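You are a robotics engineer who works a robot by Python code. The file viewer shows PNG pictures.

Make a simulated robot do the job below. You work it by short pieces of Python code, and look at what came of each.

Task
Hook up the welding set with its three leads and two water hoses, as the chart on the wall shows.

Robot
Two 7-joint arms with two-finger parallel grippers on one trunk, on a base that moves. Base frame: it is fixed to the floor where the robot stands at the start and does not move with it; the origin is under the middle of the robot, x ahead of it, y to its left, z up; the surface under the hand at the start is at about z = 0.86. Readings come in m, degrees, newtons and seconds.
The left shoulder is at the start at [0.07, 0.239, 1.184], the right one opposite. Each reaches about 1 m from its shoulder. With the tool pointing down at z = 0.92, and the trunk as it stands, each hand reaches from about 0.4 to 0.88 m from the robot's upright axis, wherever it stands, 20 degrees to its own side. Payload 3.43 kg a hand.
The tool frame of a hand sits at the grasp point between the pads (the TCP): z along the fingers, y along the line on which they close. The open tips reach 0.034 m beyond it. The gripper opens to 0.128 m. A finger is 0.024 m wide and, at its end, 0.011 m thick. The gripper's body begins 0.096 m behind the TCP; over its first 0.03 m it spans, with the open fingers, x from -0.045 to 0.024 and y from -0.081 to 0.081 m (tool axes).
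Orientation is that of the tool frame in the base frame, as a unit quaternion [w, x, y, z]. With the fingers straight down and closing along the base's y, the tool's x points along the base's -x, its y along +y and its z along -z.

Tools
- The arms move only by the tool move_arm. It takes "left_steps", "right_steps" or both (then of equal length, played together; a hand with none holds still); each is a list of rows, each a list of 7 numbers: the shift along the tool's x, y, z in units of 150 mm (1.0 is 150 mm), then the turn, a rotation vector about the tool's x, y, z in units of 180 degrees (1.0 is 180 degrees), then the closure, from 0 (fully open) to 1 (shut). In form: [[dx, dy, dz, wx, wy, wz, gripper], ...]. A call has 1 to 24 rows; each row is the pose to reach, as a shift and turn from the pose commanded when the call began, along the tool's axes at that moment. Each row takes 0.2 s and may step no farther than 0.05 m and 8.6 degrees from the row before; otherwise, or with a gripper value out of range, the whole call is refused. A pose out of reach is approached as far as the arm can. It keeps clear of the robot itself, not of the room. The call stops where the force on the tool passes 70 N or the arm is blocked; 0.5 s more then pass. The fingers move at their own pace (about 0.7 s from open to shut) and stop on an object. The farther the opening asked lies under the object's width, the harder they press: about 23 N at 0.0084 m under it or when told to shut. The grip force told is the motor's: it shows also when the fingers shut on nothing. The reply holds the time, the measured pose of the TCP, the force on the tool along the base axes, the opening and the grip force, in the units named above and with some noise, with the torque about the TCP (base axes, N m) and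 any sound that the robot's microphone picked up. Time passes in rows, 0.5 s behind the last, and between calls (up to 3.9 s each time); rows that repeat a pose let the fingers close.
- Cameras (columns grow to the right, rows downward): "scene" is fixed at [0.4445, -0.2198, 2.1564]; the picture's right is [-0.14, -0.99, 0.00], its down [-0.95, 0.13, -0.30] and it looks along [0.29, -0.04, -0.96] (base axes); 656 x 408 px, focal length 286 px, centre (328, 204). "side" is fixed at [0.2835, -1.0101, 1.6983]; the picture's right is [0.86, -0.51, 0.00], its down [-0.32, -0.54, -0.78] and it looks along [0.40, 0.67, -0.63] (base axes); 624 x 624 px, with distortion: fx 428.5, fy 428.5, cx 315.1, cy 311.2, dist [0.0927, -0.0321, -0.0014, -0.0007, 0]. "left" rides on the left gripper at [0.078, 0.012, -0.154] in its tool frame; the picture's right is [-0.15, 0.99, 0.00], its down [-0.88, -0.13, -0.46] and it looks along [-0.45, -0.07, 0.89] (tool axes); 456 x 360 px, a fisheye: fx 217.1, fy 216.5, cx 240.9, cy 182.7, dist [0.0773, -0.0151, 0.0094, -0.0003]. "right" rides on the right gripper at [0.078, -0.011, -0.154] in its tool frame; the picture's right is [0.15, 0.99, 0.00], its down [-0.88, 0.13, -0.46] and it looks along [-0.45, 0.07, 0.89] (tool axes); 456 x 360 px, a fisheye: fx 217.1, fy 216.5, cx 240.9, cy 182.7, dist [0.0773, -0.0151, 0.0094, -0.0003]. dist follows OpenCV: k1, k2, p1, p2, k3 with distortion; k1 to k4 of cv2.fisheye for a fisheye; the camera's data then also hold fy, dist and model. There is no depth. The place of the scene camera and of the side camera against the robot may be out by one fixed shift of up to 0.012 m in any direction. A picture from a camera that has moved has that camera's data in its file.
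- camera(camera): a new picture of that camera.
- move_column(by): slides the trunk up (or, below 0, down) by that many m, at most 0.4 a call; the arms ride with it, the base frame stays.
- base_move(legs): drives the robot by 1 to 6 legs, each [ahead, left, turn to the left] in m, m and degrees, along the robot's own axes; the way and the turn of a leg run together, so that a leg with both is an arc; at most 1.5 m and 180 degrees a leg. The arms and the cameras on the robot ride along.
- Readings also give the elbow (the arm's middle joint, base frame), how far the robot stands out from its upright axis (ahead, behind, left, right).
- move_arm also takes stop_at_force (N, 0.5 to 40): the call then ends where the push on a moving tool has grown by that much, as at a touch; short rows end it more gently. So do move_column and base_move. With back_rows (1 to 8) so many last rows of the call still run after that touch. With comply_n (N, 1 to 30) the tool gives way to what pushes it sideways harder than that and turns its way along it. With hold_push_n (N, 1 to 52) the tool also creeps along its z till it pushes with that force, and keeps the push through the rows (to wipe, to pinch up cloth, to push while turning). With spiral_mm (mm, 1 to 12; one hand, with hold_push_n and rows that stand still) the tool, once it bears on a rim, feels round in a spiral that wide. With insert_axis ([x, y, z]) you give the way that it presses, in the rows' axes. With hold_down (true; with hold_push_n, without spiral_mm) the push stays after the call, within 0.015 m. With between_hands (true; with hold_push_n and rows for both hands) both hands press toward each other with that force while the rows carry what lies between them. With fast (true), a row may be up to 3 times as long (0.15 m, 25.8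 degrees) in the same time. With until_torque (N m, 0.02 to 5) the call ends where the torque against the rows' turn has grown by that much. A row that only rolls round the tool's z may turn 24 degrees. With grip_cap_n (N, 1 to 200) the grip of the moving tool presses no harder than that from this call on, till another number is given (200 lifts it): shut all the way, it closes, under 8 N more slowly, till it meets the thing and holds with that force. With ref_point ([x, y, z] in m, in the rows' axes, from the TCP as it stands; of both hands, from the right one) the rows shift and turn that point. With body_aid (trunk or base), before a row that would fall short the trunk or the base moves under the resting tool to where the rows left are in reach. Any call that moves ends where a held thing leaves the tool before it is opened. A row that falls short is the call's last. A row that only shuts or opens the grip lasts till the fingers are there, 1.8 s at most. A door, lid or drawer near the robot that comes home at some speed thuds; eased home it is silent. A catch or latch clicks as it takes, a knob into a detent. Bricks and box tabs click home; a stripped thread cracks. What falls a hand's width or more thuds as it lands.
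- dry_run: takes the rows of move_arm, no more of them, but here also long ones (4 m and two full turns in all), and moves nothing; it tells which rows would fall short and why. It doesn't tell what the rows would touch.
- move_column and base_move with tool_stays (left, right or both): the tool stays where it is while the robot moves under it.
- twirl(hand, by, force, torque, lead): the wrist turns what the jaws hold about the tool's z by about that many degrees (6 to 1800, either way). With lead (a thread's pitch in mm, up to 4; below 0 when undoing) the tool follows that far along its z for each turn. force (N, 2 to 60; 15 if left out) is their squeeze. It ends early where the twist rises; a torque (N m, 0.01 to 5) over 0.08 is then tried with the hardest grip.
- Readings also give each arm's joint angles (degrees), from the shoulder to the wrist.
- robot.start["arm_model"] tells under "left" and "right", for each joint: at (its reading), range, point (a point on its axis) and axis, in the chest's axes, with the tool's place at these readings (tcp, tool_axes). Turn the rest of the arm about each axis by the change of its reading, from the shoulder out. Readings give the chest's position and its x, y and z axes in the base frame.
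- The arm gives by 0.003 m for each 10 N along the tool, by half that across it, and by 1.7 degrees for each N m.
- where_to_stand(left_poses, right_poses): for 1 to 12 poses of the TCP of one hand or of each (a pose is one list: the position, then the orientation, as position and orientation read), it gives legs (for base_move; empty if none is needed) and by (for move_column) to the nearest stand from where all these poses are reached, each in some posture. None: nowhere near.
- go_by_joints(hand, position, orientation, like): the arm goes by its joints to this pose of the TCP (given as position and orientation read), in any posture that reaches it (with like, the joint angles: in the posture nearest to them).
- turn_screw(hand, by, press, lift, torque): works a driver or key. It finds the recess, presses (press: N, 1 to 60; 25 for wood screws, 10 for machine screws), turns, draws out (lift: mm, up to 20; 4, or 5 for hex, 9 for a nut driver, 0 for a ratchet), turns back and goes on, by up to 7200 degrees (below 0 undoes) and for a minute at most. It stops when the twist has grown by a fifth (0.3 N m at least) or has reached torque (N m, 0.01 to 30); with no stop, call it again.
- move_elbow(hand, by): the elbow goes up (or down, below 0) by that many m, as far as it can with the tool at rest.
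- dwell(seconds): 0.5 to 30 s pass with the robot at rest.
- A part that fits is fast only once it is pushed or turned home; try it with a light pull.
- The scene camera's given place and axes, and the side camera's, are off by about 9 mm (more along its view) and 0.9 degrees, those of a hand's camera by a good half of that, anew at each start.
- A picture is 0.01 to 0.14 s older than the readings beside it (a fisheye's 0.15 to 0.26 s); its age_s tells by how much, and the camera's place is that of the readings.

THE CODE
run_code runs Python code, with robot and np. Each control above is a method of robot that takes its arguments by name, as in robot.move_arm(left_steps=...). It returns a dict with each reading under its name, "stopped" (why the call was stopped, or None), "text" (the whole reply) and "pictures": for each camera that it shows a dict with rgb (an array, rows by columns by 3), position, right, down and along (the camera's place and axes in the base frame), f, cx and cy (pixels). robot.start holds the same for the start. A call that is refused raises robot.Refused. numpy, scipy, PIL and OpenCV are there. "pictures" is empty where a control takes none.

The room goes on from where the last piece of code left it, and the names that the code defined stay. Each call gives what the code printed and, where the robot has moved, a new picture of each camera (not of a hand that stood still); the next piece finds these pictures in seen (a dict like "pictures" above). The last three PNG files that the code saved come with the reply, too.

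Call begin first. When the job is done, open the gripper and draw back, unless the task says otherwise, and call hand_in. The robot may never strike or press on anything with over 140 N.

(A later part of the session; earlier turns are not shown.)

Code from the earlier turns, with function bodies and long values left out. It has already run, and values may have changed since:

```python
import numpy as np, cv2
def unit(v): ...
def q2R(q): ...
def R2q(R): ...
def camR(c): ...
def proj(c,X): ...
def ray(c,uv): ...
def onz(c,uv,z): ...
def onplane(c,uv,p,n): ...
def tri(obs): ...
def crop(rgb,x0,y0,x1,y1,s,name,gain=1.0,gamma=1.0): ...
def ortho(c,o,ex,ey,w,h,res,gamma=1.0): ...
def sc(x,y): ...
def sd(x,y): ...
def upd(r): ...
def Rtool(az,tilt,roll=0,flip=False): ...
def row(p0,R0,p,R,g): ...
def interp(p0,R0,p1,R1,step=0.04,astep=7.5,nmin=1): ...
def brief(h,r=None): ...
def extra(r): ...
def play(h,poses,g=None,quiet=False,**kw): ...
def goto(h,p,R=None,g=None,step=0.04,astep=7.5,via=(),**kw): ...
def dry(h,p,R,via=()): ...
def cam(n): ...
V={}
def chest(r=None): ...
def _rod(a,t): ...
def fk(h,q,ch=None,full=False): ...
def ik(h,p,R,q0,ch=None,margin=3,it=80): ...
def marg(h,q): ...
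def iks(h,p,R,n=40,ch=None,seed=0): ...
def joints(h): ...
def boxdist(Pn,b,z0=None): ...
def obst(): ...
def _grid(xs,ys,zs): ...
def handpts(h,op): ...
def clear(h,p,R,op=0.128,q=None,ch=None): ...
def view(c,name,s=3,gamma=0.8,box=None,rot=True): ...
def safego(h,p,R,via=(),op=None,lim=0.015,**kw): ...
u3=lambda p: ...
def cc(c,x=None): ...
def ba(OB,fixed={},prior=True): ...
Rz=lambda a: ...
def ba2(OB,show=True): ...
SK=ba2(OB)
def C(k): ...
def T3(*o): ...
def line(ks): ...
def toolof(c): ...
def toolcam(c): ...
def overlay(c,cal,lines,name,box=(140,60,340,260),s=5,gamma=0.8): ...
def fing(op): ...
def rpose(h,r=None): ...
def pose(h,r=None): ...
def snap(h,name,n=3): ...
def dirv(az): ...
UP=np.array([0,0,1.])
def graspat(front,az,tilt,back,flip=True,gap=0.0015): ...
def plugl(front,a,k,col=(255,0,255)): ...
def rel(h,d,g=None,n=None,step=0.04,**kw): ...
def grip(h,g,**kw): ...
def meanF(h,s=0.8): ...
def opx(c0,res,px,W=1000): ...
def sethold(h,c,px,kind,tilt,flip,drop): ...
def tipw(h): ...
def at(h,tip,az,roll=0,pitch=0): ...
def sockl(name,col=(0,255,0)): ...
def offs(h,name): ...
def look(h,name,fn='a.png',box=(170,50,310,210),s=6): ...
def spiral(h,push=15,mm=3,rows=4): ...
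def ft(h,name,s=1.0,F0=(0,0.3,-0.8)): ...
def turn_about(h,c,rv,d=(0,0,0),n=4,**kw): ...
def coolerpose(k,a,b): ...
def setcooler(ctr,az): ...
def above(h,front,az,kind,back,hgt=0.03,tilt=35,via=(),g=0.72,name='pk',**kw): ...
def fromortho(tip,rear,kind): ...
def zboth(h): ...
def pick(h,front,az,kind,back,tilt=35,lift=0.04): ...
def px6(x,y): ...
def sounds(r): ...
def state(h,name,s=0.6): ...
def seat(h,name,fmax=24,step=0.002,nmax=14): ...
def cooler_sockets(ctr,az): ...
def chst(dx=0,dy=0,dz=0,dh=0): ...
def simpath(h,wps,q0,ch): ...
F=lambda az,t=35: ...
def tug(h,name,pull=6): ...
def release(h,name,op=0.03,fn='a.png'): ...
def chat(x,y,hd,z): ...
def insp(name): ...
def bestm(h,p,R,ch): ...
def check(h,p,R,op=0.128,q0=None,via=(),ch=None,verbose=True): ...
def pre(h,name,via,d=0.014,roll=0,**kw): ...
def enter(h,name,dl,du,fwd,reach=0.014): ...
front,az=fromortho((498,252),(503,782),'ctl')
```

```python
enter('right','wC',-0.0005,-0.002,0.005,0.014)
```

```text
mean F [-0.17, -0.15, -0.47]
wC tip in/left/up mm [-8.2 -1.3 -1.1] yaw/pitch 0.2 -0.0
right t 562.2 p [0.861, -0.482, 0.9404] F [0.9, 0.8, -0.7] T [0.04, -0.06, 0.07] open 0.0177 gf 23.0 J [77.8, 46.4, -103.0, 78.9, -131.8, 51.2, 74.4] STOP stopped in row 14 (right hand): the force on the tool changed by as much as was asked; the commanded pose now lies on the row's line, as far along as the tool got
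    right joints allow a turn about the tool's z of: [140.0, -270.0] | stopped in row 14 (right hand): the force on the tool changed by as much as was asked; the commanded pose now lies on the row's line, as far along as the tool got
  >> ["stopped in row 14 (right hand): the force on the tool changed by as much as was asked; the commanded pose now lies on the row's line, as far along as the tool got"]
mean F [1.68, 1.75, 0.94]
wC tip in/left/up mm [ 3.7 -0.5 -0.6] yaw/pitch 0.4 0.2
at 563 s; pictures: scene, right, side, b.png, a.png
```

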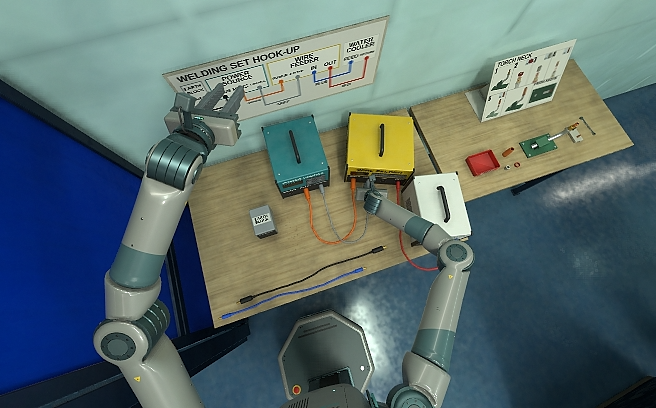

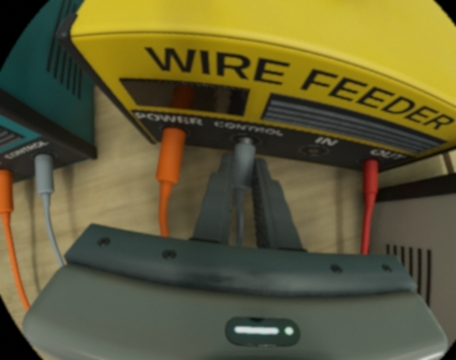

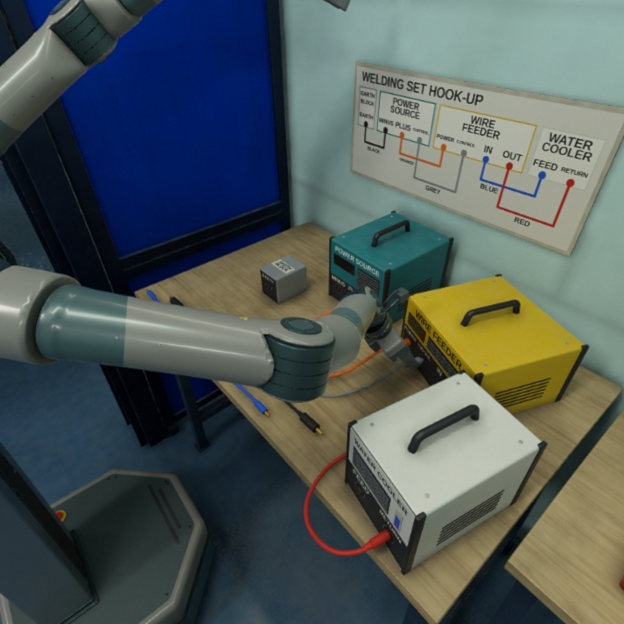

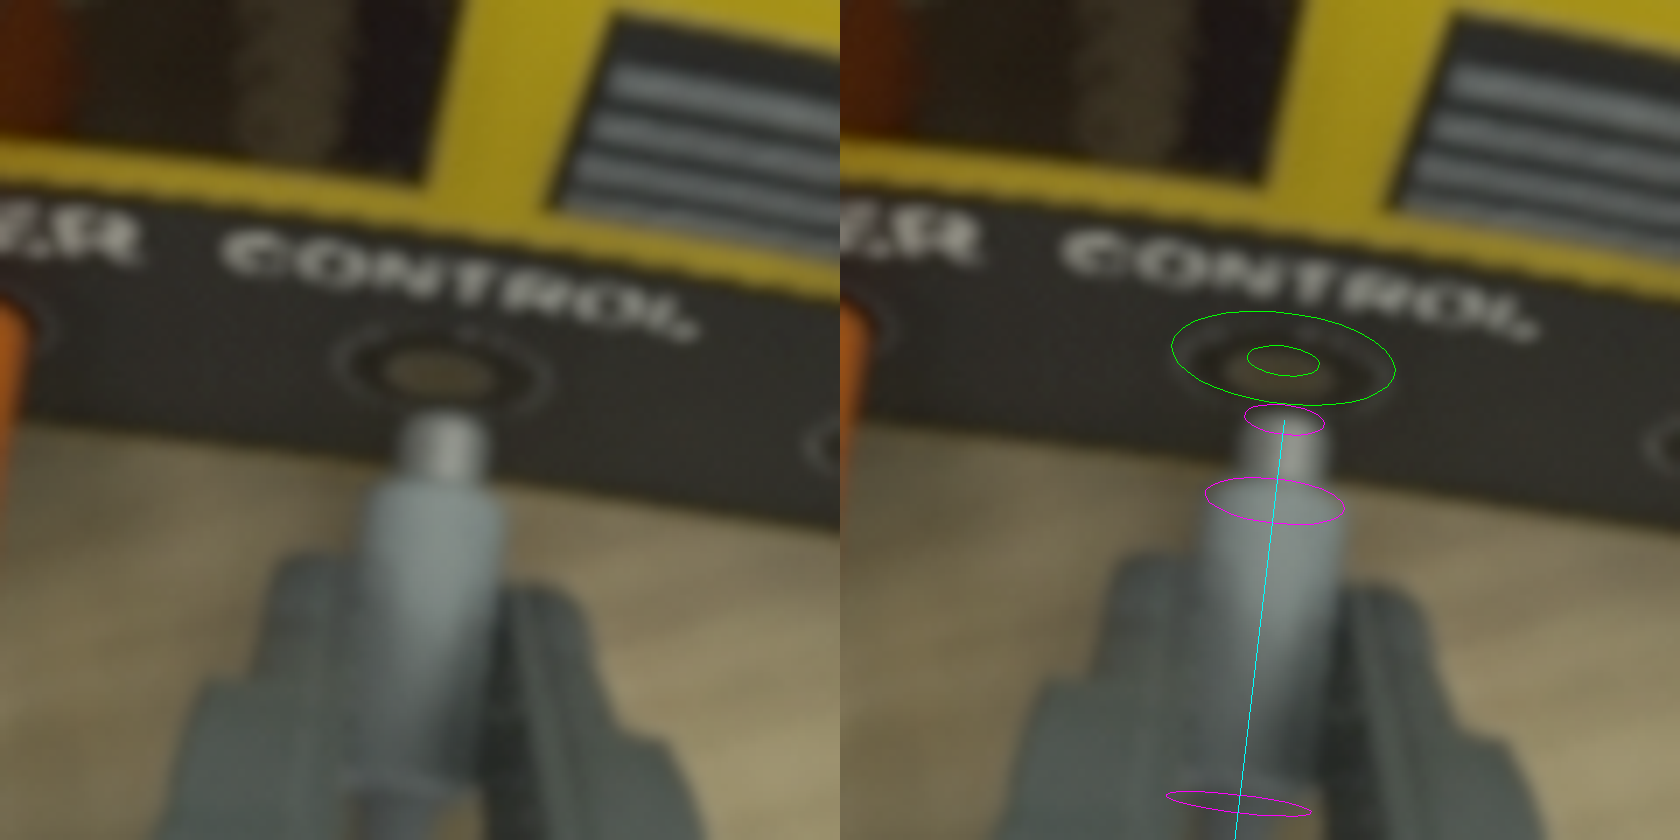

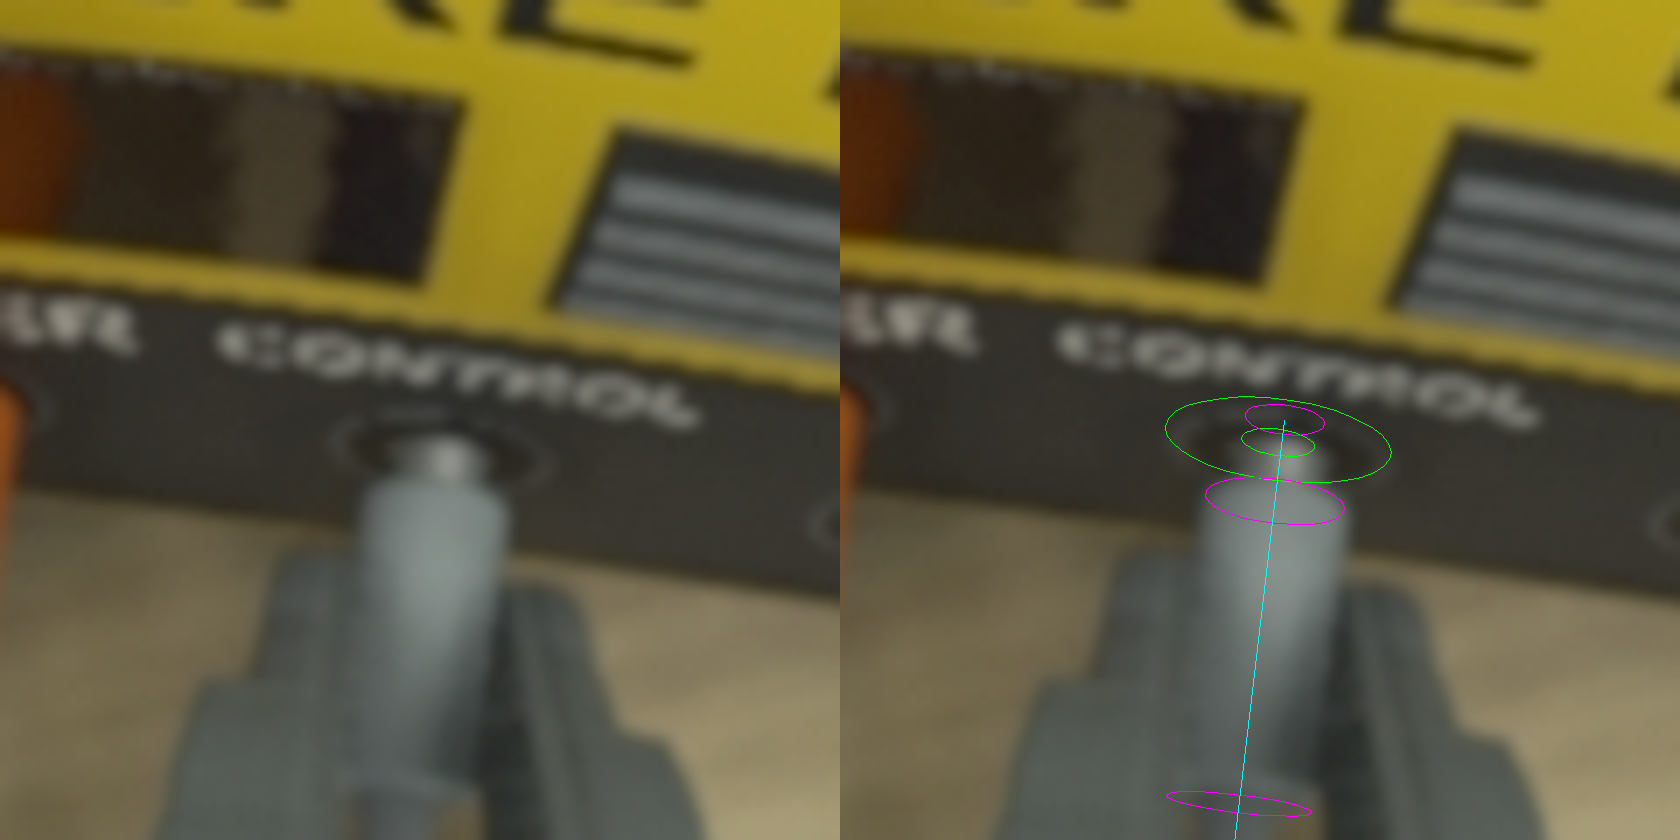

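```python
seat('right','wC',fmax=21,nmax=14); look('right','wC',box=(183,75,303,195),s=7);
```

```text
F [1.6 1.7 1.4] M [ 0.02 -0.01  0.01] tip [4.5 0.8 0.8] yaw/pitch [0.4 0.3] op 0.0177
F [-2.9  1.4  2.5] M [0.05 0.   0.04] tip [4.4 0.9 1. ] yaw/pitch [0.4 0. ] op 0.0177
F [-5.   1.9  2.4] M [ 0.02 -0.02 -0.02] tip [4.3 1.  0.8] yaw/pitch [ 0.5 -0.2] op 0.0177
F [-8.9  1.   3.1] M [-0.    0.01  0.  ] tip [5.8 1.1 0.6] yaw/pitch [ 0.4 -0.1] op 0.0177
F [-11.2   1.3   2.2] M [0.02 0.04 0.04] tip [6.1 1.4 1.2] yaw/pitch [ 0.4 -0.6] op 0.0177
  >> ['heard: snap']
F [-9.3  0.2 -0.1] M [ 0.02  0.03 -0.02] tip [9.5 1.1 0.7] yaw/pitch [ 0.4 -0.6] op 0.0177
F [-10.    0.6   0.1] M [0.01 0.04 0.01] tip [10.3  0.8 -0.3] yaw/pitch [ 0.3 -0.7] op 0.0177
F [-14.    0.2   0.8] M [-0.02 -0.06  0.01] tip [10.8  0.6  0. ] yaw/pitch [ 0.4 -0.7] op 0.0177
F [-18.8  -0.4   1.4] M [ 0.04 -0.09  0.04] tip [10.5  0.8  0.1] yaw/pitch [ 0.4 -1. ] op 0.0177
F [-21.2  -0.8   1.4] M [ 0.04 -0.12  0.04] tip [10.7  1.1 -0.3] yaw/pitch [ 0.3 -1.1] op 0.0177
mean F [-21.05, 3.88, 1.59]
wC tip in/left/up mm [10.   0.2 -0.6] yaw/pitch 0.3 -1.1
at 576 s; pictures: scene, right, side, a.png
```

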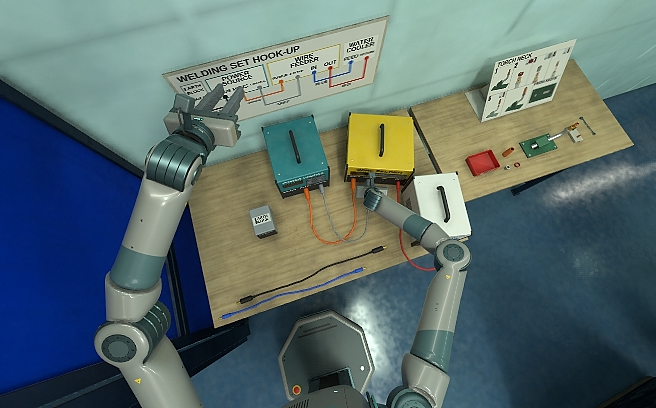

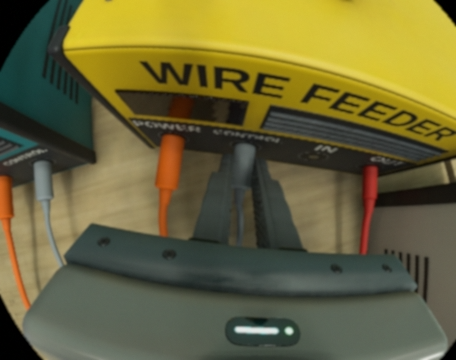

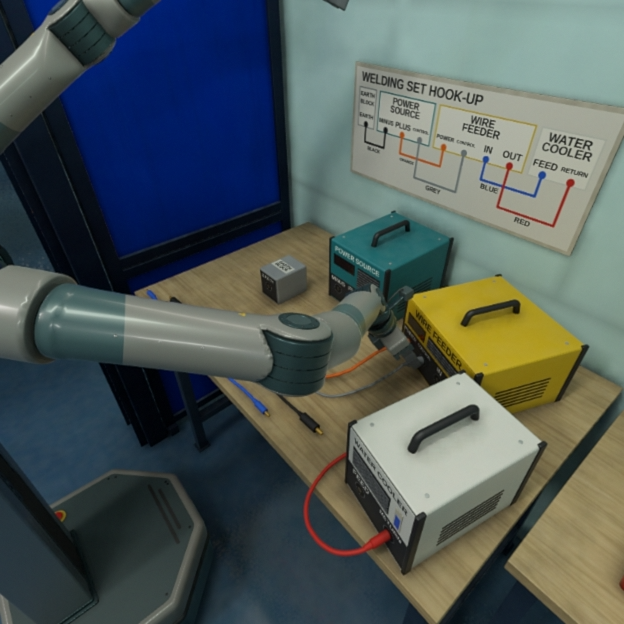

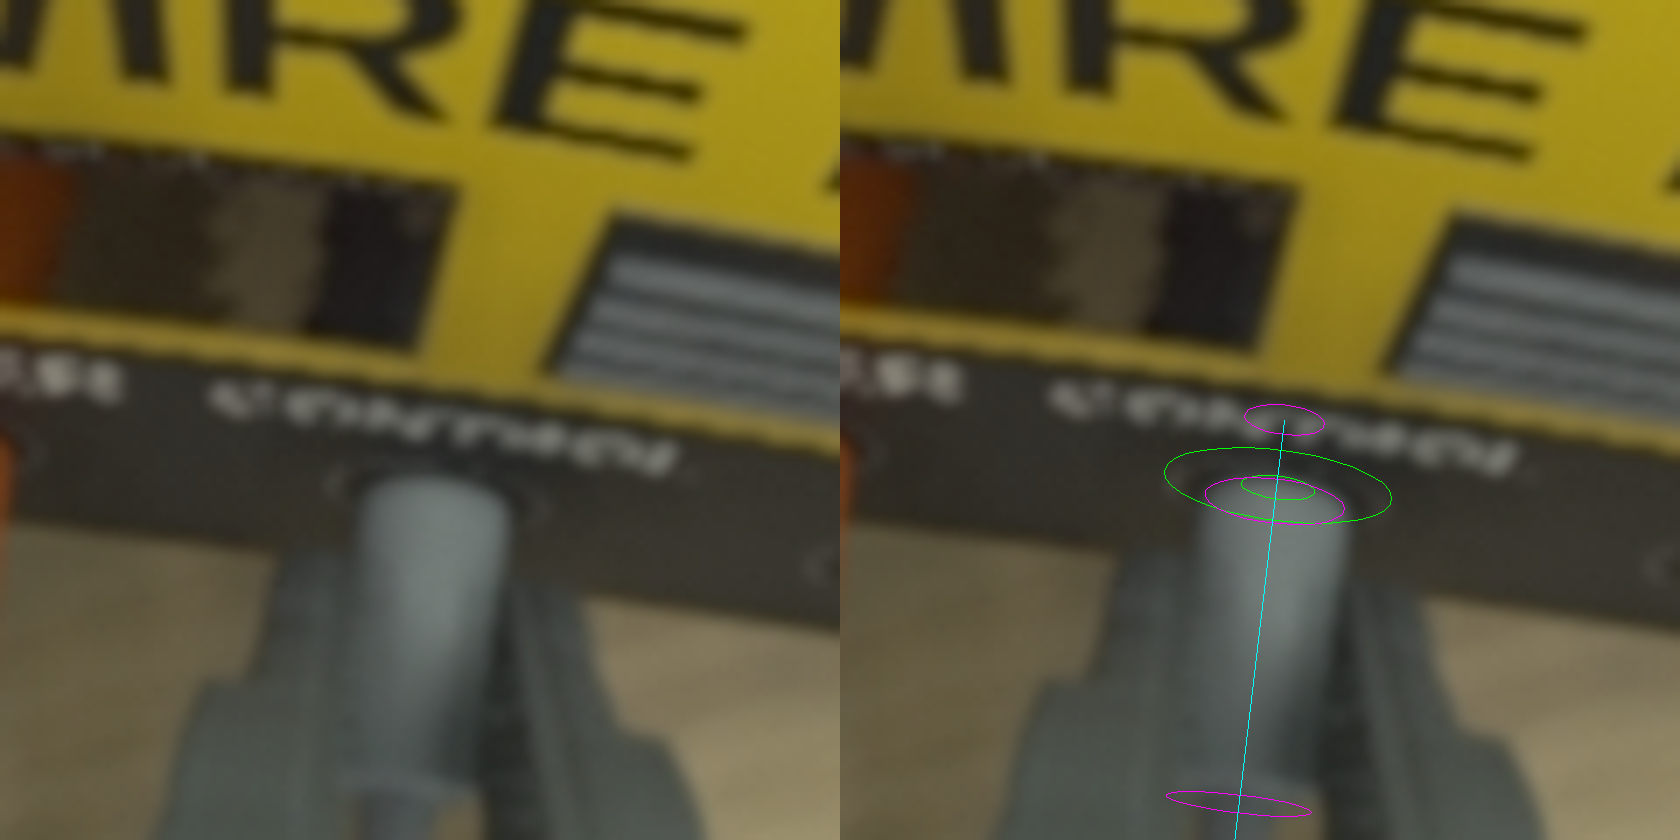

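```python
tug('right','wC',pull=5); release('right','wC',op=0.032,fn='b.png')
front=np.array([0.589,-0.508,0.8725])
above('right',front,-79,'power',0.024,tilt=32,via=[([0.72,-0.46,1.03],F(-35,33))],g=0.70);
```

```text
F [-21.4  -0.7   1.9] M [ 0.03 -0.07  0.03] tip [10.7  1.1 -0.3] yaw/pitch [ 0.3 -1.2] op 0.0177
F [-1.1  0.4 -2.4] M [-0.02  0.02 -0.  ] tip [10.7  0.7 -0.2] yaw/pitch [ 0.3 -0.3] op 0.0177
F [ 4.6  1.3 -3.2] M [-0.02  0.04  0.  ] tip [10.8  1.4  0.5] yaw/pitch [0.4 0.1] op 0.0177
F [ 7.3  2.1 -4.7] M [-0.01  0.02  0.05] tip [10.8  1.4  0.5] yaw/pitch [0.5 0.1] op 0.0177
F [-11.9   0.2  -0.2] M [-0.01 -0.09  0.01] tip [10.9  0.8  0.1] yaw/pitch [ 0.4 -0.6] op 0.0177
F [-2.2  0.9 -1.7] M [-0.05 -0.01  0.03] tip [10.7  1.2 -0.2] yaw/pitch [ 0.3 -0.3] op 0.0177
right t 586.0 p [0.8323, -0.4758, 0.9879] F [1.3, 0.2, -0.4] T [0.01, 0.0, 0.02] open 0.0324 gf 0.0 J [81.4, 50.7, -102.0, 89.5, -132.2, 58.0, 76.7]  
    right joints allow a turn about the tool's z of: [140.0, -270.0]
ok [  69.   48.  -97.  113. -126.  104.  156.] {'fing': ('table', 0.029), 'body': ('wc', 0.109), 'cam': ('wf', 0.159), 'wrist': ('wc', 0.164), 'fore': ('wc', 0.133), 'upper': ('wc', 0.144)}
right t 589.4 p [0.5846, -0.4658, 0.9253] F [-1.0, 0.4, 0.0] T [0.01, 0.02, -0.02] open 0.0383 gf 0.0 J [69.4, 48.0, -98.1, 112.3, -125.5, 103.3, 155.7]  
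    right joints allow a turn about the tool's z of: [20.0, -340.0]
at 590 s; pictures: scene, right, side, b.png, a.png
```

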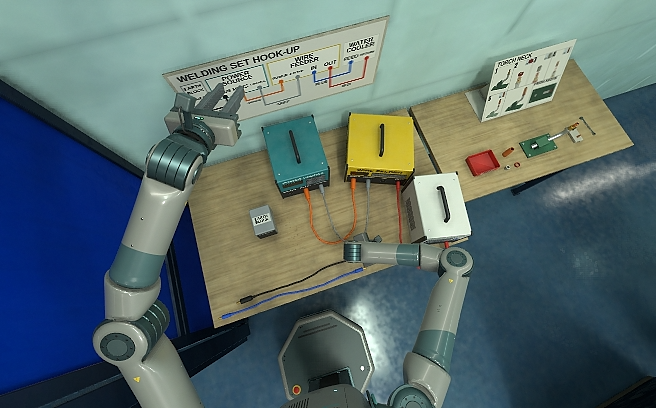

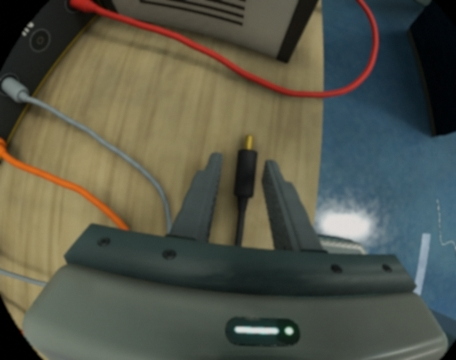

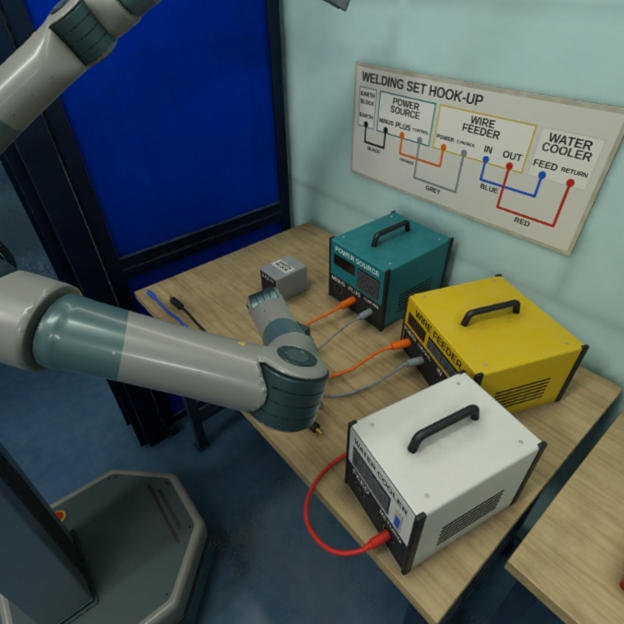

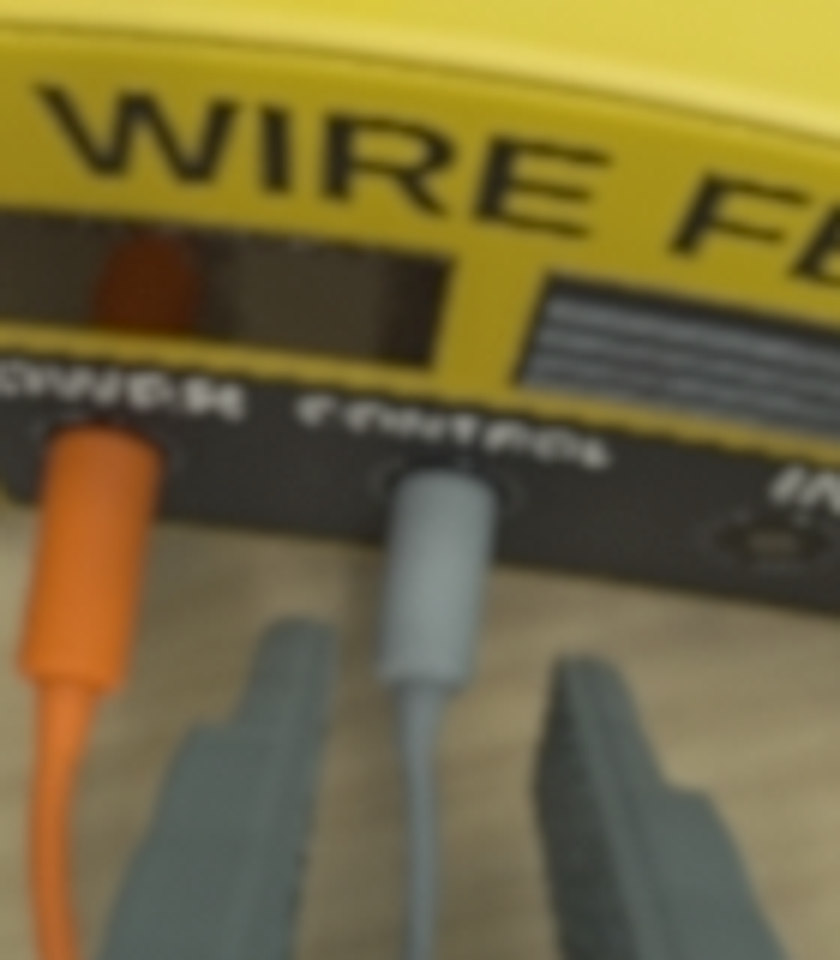

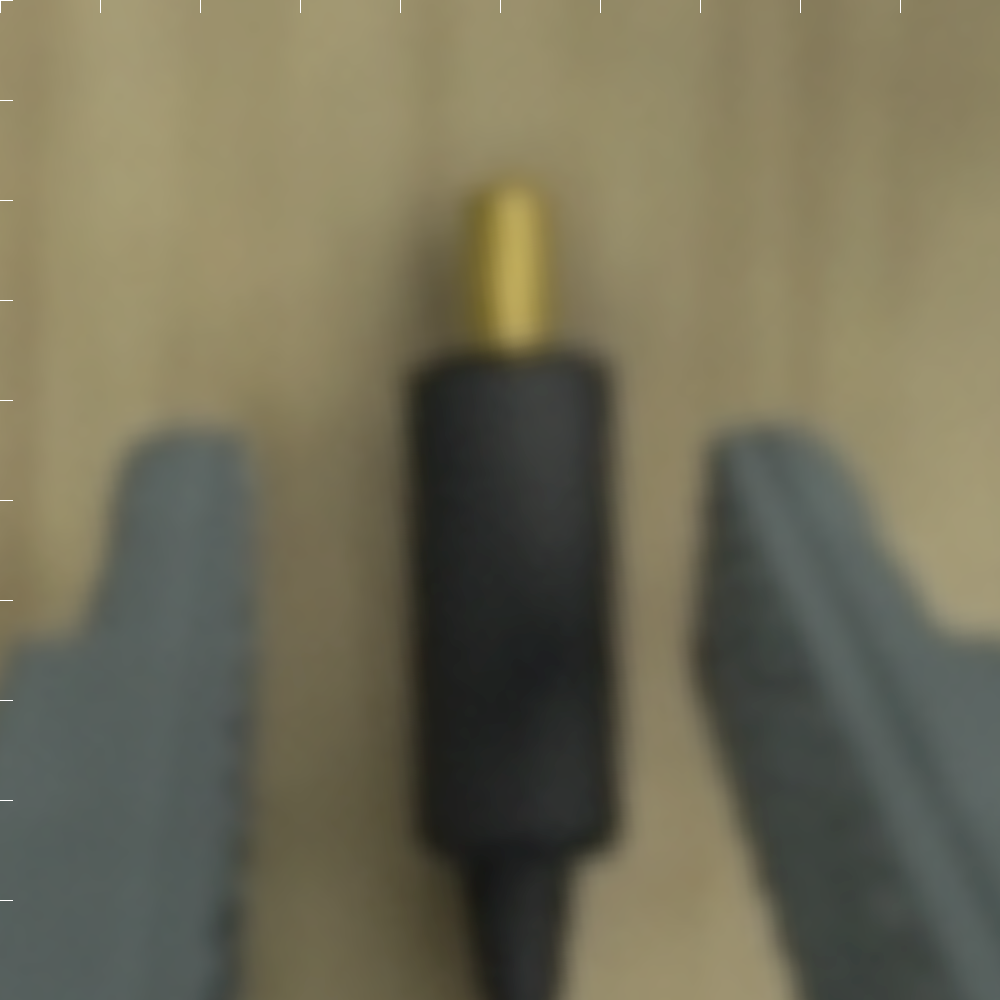

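```python
front,az=fromortho((510,183),(519,853),'power')
pick('right',front,az,'power',0.025,tilt=32)
```

```text
len 0.067 az -78.2 front [ 0.5878 -0.5084  0.8725]
touch z-pg -0.0027 [ 0.11 -0.01  0.02]
opening 0.0199 F [-0.06, 0.23, 0.03] z 0.8943 0.8959 planned 0.897
F [-0.01  0.62 -1.24]
drop 0.022844920769434292
at 598 s; pictures: scene, right, side, a.png
```

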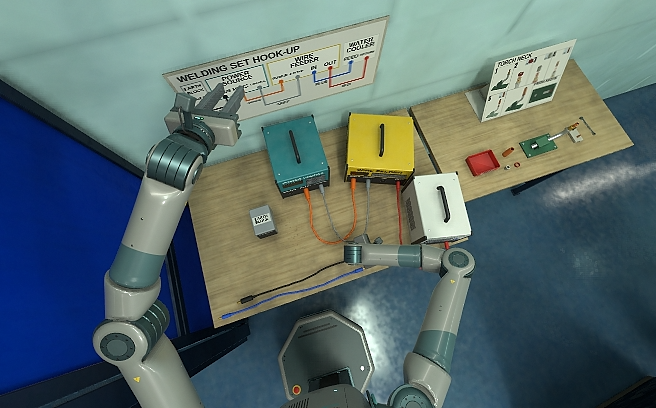

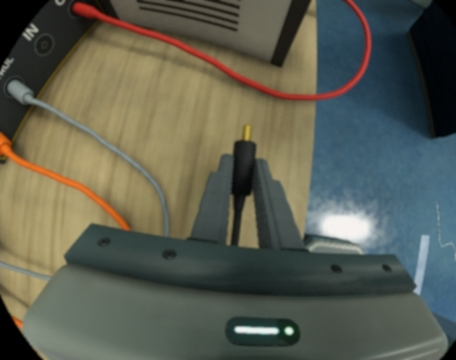

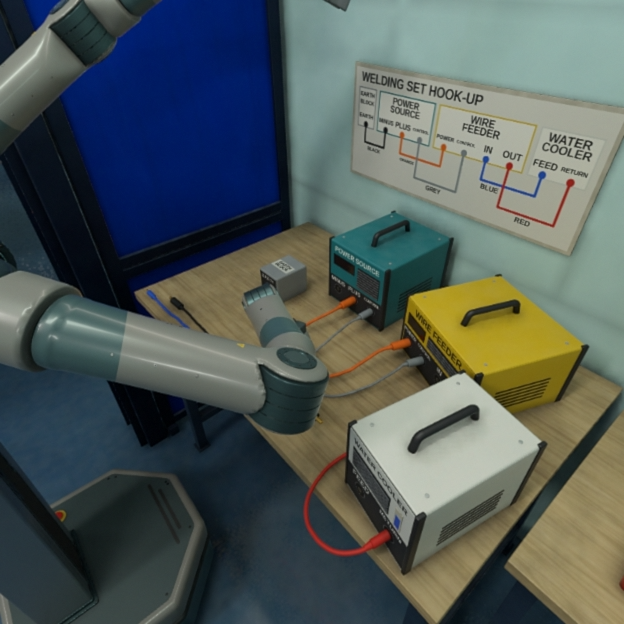

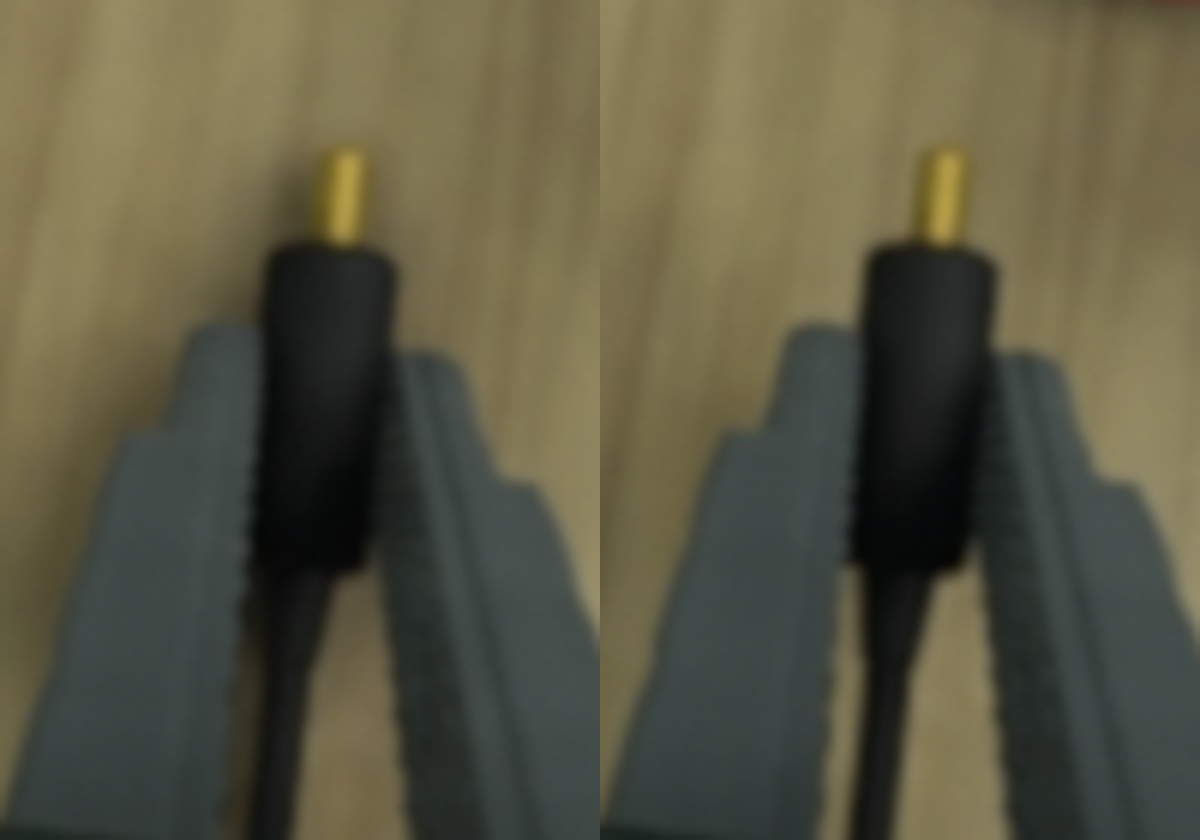

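```python
sethold('right',V['g2'],px6(943,153),'power',32,True,0.0234)
SK['MINUS']=SK['MINUS']+dirv(8)*-0.002+UP*0.0008
n,l=pre('right','MINUS',[([0.62,-0.40,1.03],F(-68,28)),([0.70,-0.26,1.15],F(-35,30)),([0.77,-0.15,1.08],F(0,32))])
```

```text
tip in tool [ 0.037  -0.002   0.0507] ahead of TCP 0.058307175272231025
ok [  76.   18.  -99.   74. -132.   60.   72.] {'fing': ('table', 0.039), 'body': ('eb', 0.042), 'cam': ('ps', 0.071), 'wrist': ('ps', 0.115), 'fore': ('wc', 0.143), 'upper': ('wc', 0.15)}
   right joints allow a turn about the tool's z of: [110.0, -280.0]
right t 624.8 p [0.822, -0.137, 0.9392] F [0.2, -0.1, -0.7] T [0.0, -0.03, 0.03] open 0.0194 gf 23.1 J [78.7, 17.8, -102.8, 75.5, -129.7, 59.1, 74.2]  
    right joints allow a turn about the tool's z of: [130.0, -260.0]
mean F [0.16, 0.04, -0.78]
MINUS tip in/left/up mm [-13.1  -3.6   0.6] yaw/pitch -0.2 0.0
at 625 s; pictures: scene, right, side, a.png
```

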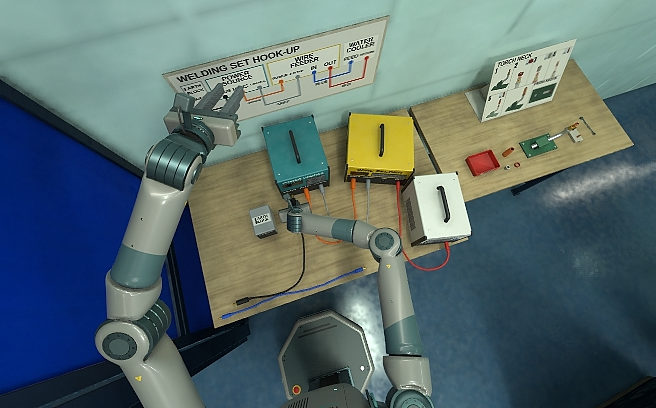

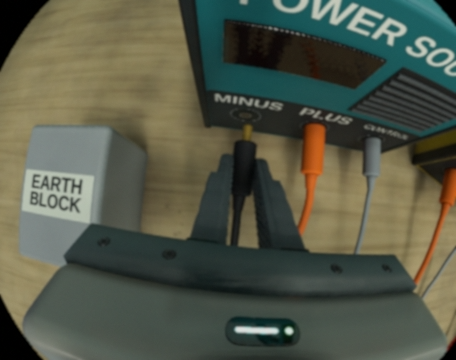

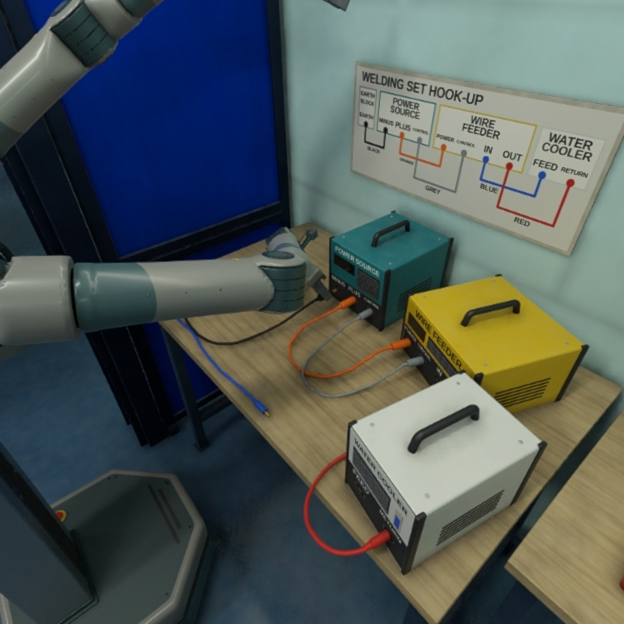

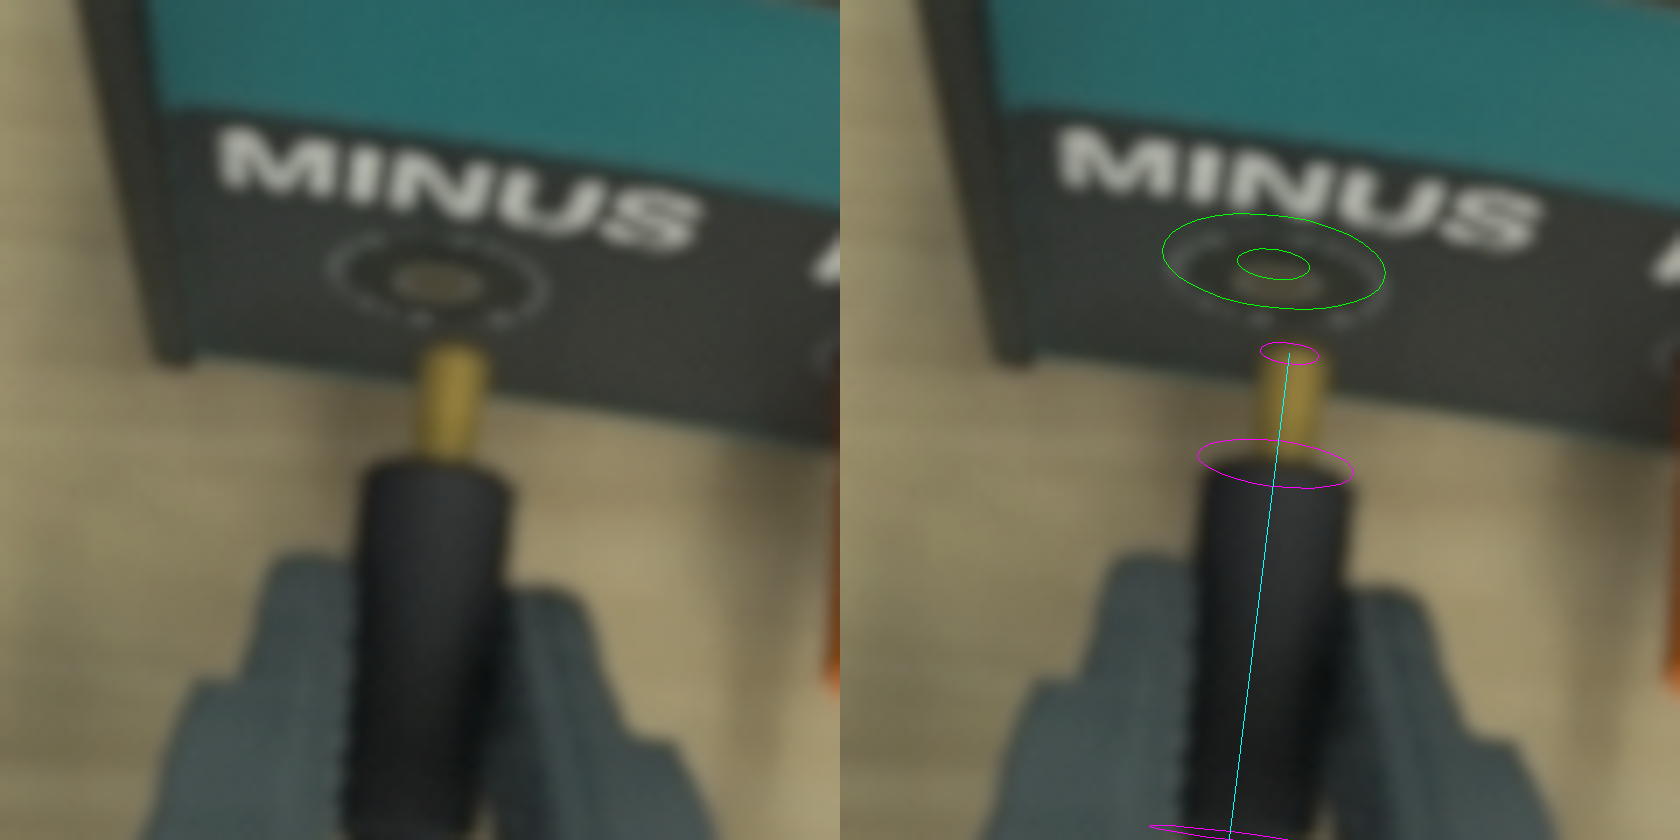

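```python
enter('right','MINUS',0.0034,-0.001,0.005,0.015)
```

```text
mean F [0.33, 0.25, -0.61]
MINUS tip in/left/up mm [-8.8 -0.1 -0.5] yaw/pitch -0.2 0.1
right t 629.9 p [0.8371, -0.1309, 0.9382] F [1.1, -0.6, -1.2] T [-0.03, -0.09, -0.04] open 0.0194 gf 22.5 J [78.6, 16.0, -103.1, 71.4, -128.5, 57.5, 72.5] STOP stopped in row 12 (right hand): the force on the tool changed by as much as was asked; the commanded pose now lies on the row's line, as far along as the tool got
    right joints allow a turn about the tool's z of: [130.0, -260.0] | stopped in row 12 (right hand): the force on the tool changed by as much as was asked; the commanded pose now lies on the row's line, as far along as the tool got
  >> ["stopped in row 12 (right hand): the force on the tool changed by as much as was asked; the commanded pose now lies on the row's line, as far along as the tool got"]
mean F [0.28, -0.82, 0.22]
MINUS tip in/left/up mm [0.1 1.8 0.4] yaw/pitch -0.2 0.1
at 630 s; pictures: scene, right, side, b.png, a.png
```

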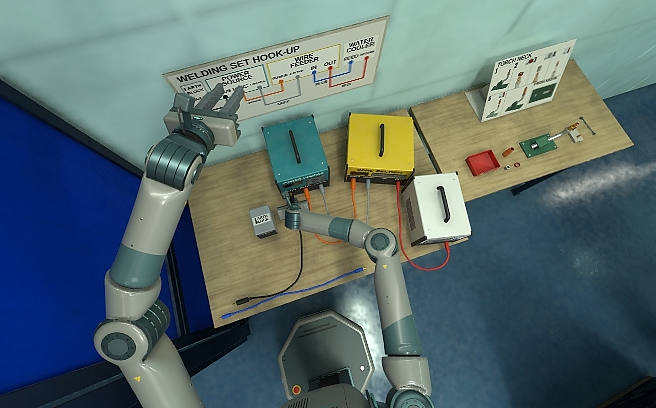

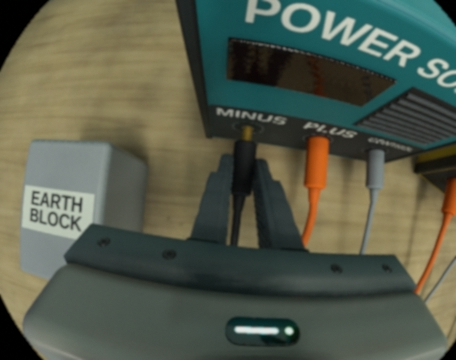

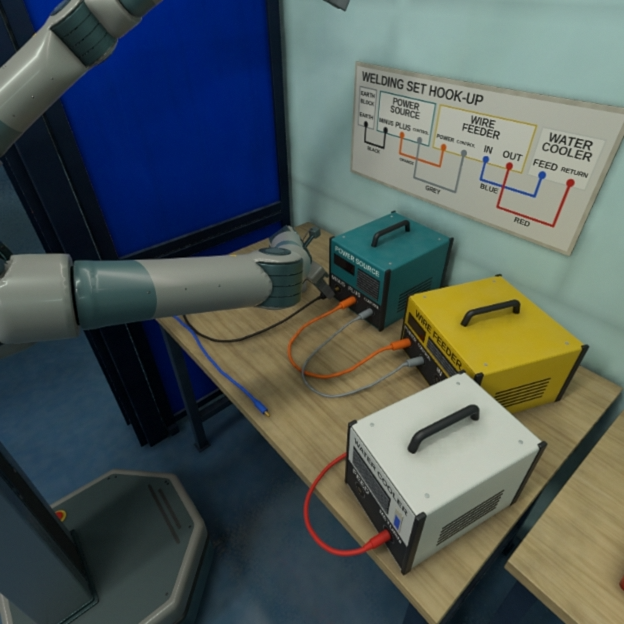

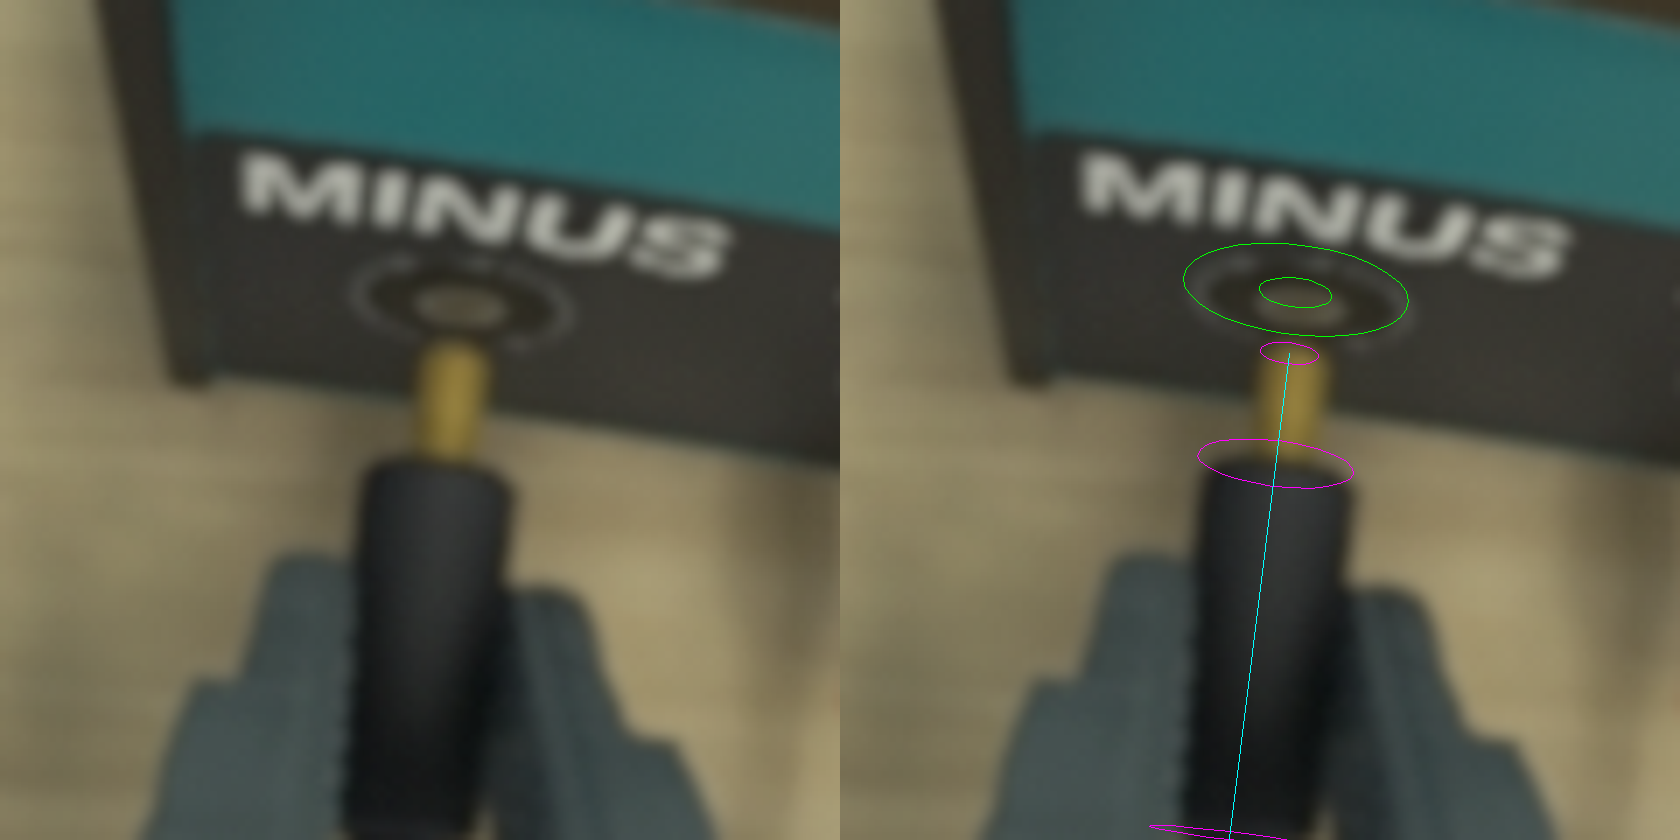

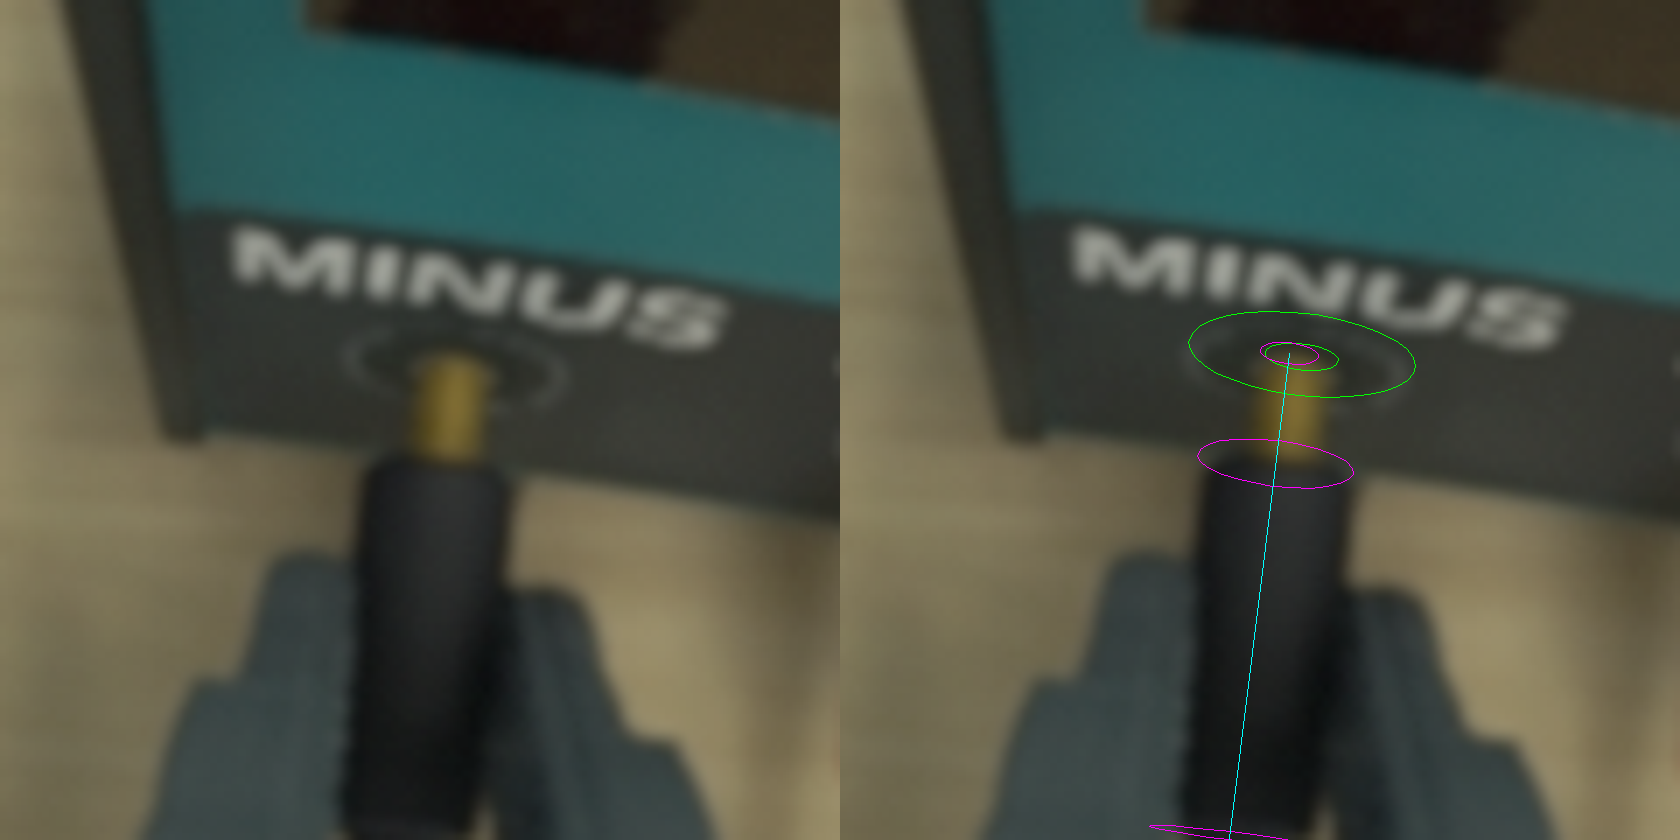

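```python
seat('right','MINUS',fmax=22,nmax=18); look('right','MINUS',box=(183,75,303,195),s=7);
```

```text
F [-0.1 -0.7  1. ] M [ 0.02 -0.03 -0.01] tip [1.4 2.1 0.8] yaw/pitch [-0.2  0.1] op 0.0194
F [-2.2 -1.3  1.7] M [0.   0.03 0.02] tip [3.8 1.5 0. ] yaw/pitch [-0.2  0.1] op 0.0194
F [-4.  -1.9  1.7] M [-0.05  0.02  0.02] tip [3.6 1.4 0.2] yaw/pitch [-0.4  0. ] op 0.0194
F [-6.4 -2.3  1.3] M [0.02 0.   0.05] tip [4.8 1.1 0. ] yaw/pitch [0.2 0.1] op 0.0194
F [-4.8 -2.9  0.3] M [-0.02  0.02 -0.01] tip [ 6.8  1.2 -0.4] yaw/pitch [-0.1  0.1] op 0.0194
F [-4.7 -2.3  1.8] M [ 0.01 -0.01  0.04] tip [9.4 1.8 0.3] yaw/pitch [-0.1  0.1] op 0.0194
F [-6.9 -1.8  1.5] M [-0.01  0.03  0.02] tip [10.1  2.1  0.4] yaw/pitch [-0.1 -0.2] op 0.0194
F [-10.8  -1.3   1.4] M [ 0.03 -0.04 -0.01] tip [10.4  0.8  0.6] yaw/pitch [ 0.  -0.3] op 0.0194
F [-11.3  -0.4   1.6] M [0.   0.06 0.02] tip [11.   1.6  0.6] yaw/pitch [ 0.  -0.5] op 0.0194
F [-14.2  -0.8   2. ] M [-0.01  0.01 -0.02] tip [11.5  1.6  0.4] yaw/pitch [ 0.  -0.6] op 0.0194
F [-17.4  -0.5   0.6] M [-0.    0.03 -0.03] tip [12.2  0.1 -0. ] yaw/pitch [ 0.2 -1. ] op 0.0194
  >> ['heard: snap']
F [-14.3   0.2   1.1] M [-0.   -0.03 -0.01] tip [16.6  1.6 -0.1] yaw/pitch [ 0.1 -0.7] op 0.0194
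F [-19.8  -0.9   2.2] M [ 0.01 -0.07  0.01] tip [16.7  1.7 -0.1] yaw/pitch [ 0.1 -0.7] op 0.0194
F [-22.4  -1.1   0.6] M [ 0.05 -0.16 -0.05] tip [16.9  1.1  0.3] yaw/pitch [ 0.2 -0.8] op 0.0194
mean F [-21.9, -3.78, -0.18]
MINUS tip in/left/up mm [16.  -0.5 -0.5] yaw/pitch 0.2 -0.8
at 648 s; pictures: scene, right, side, a.png
```

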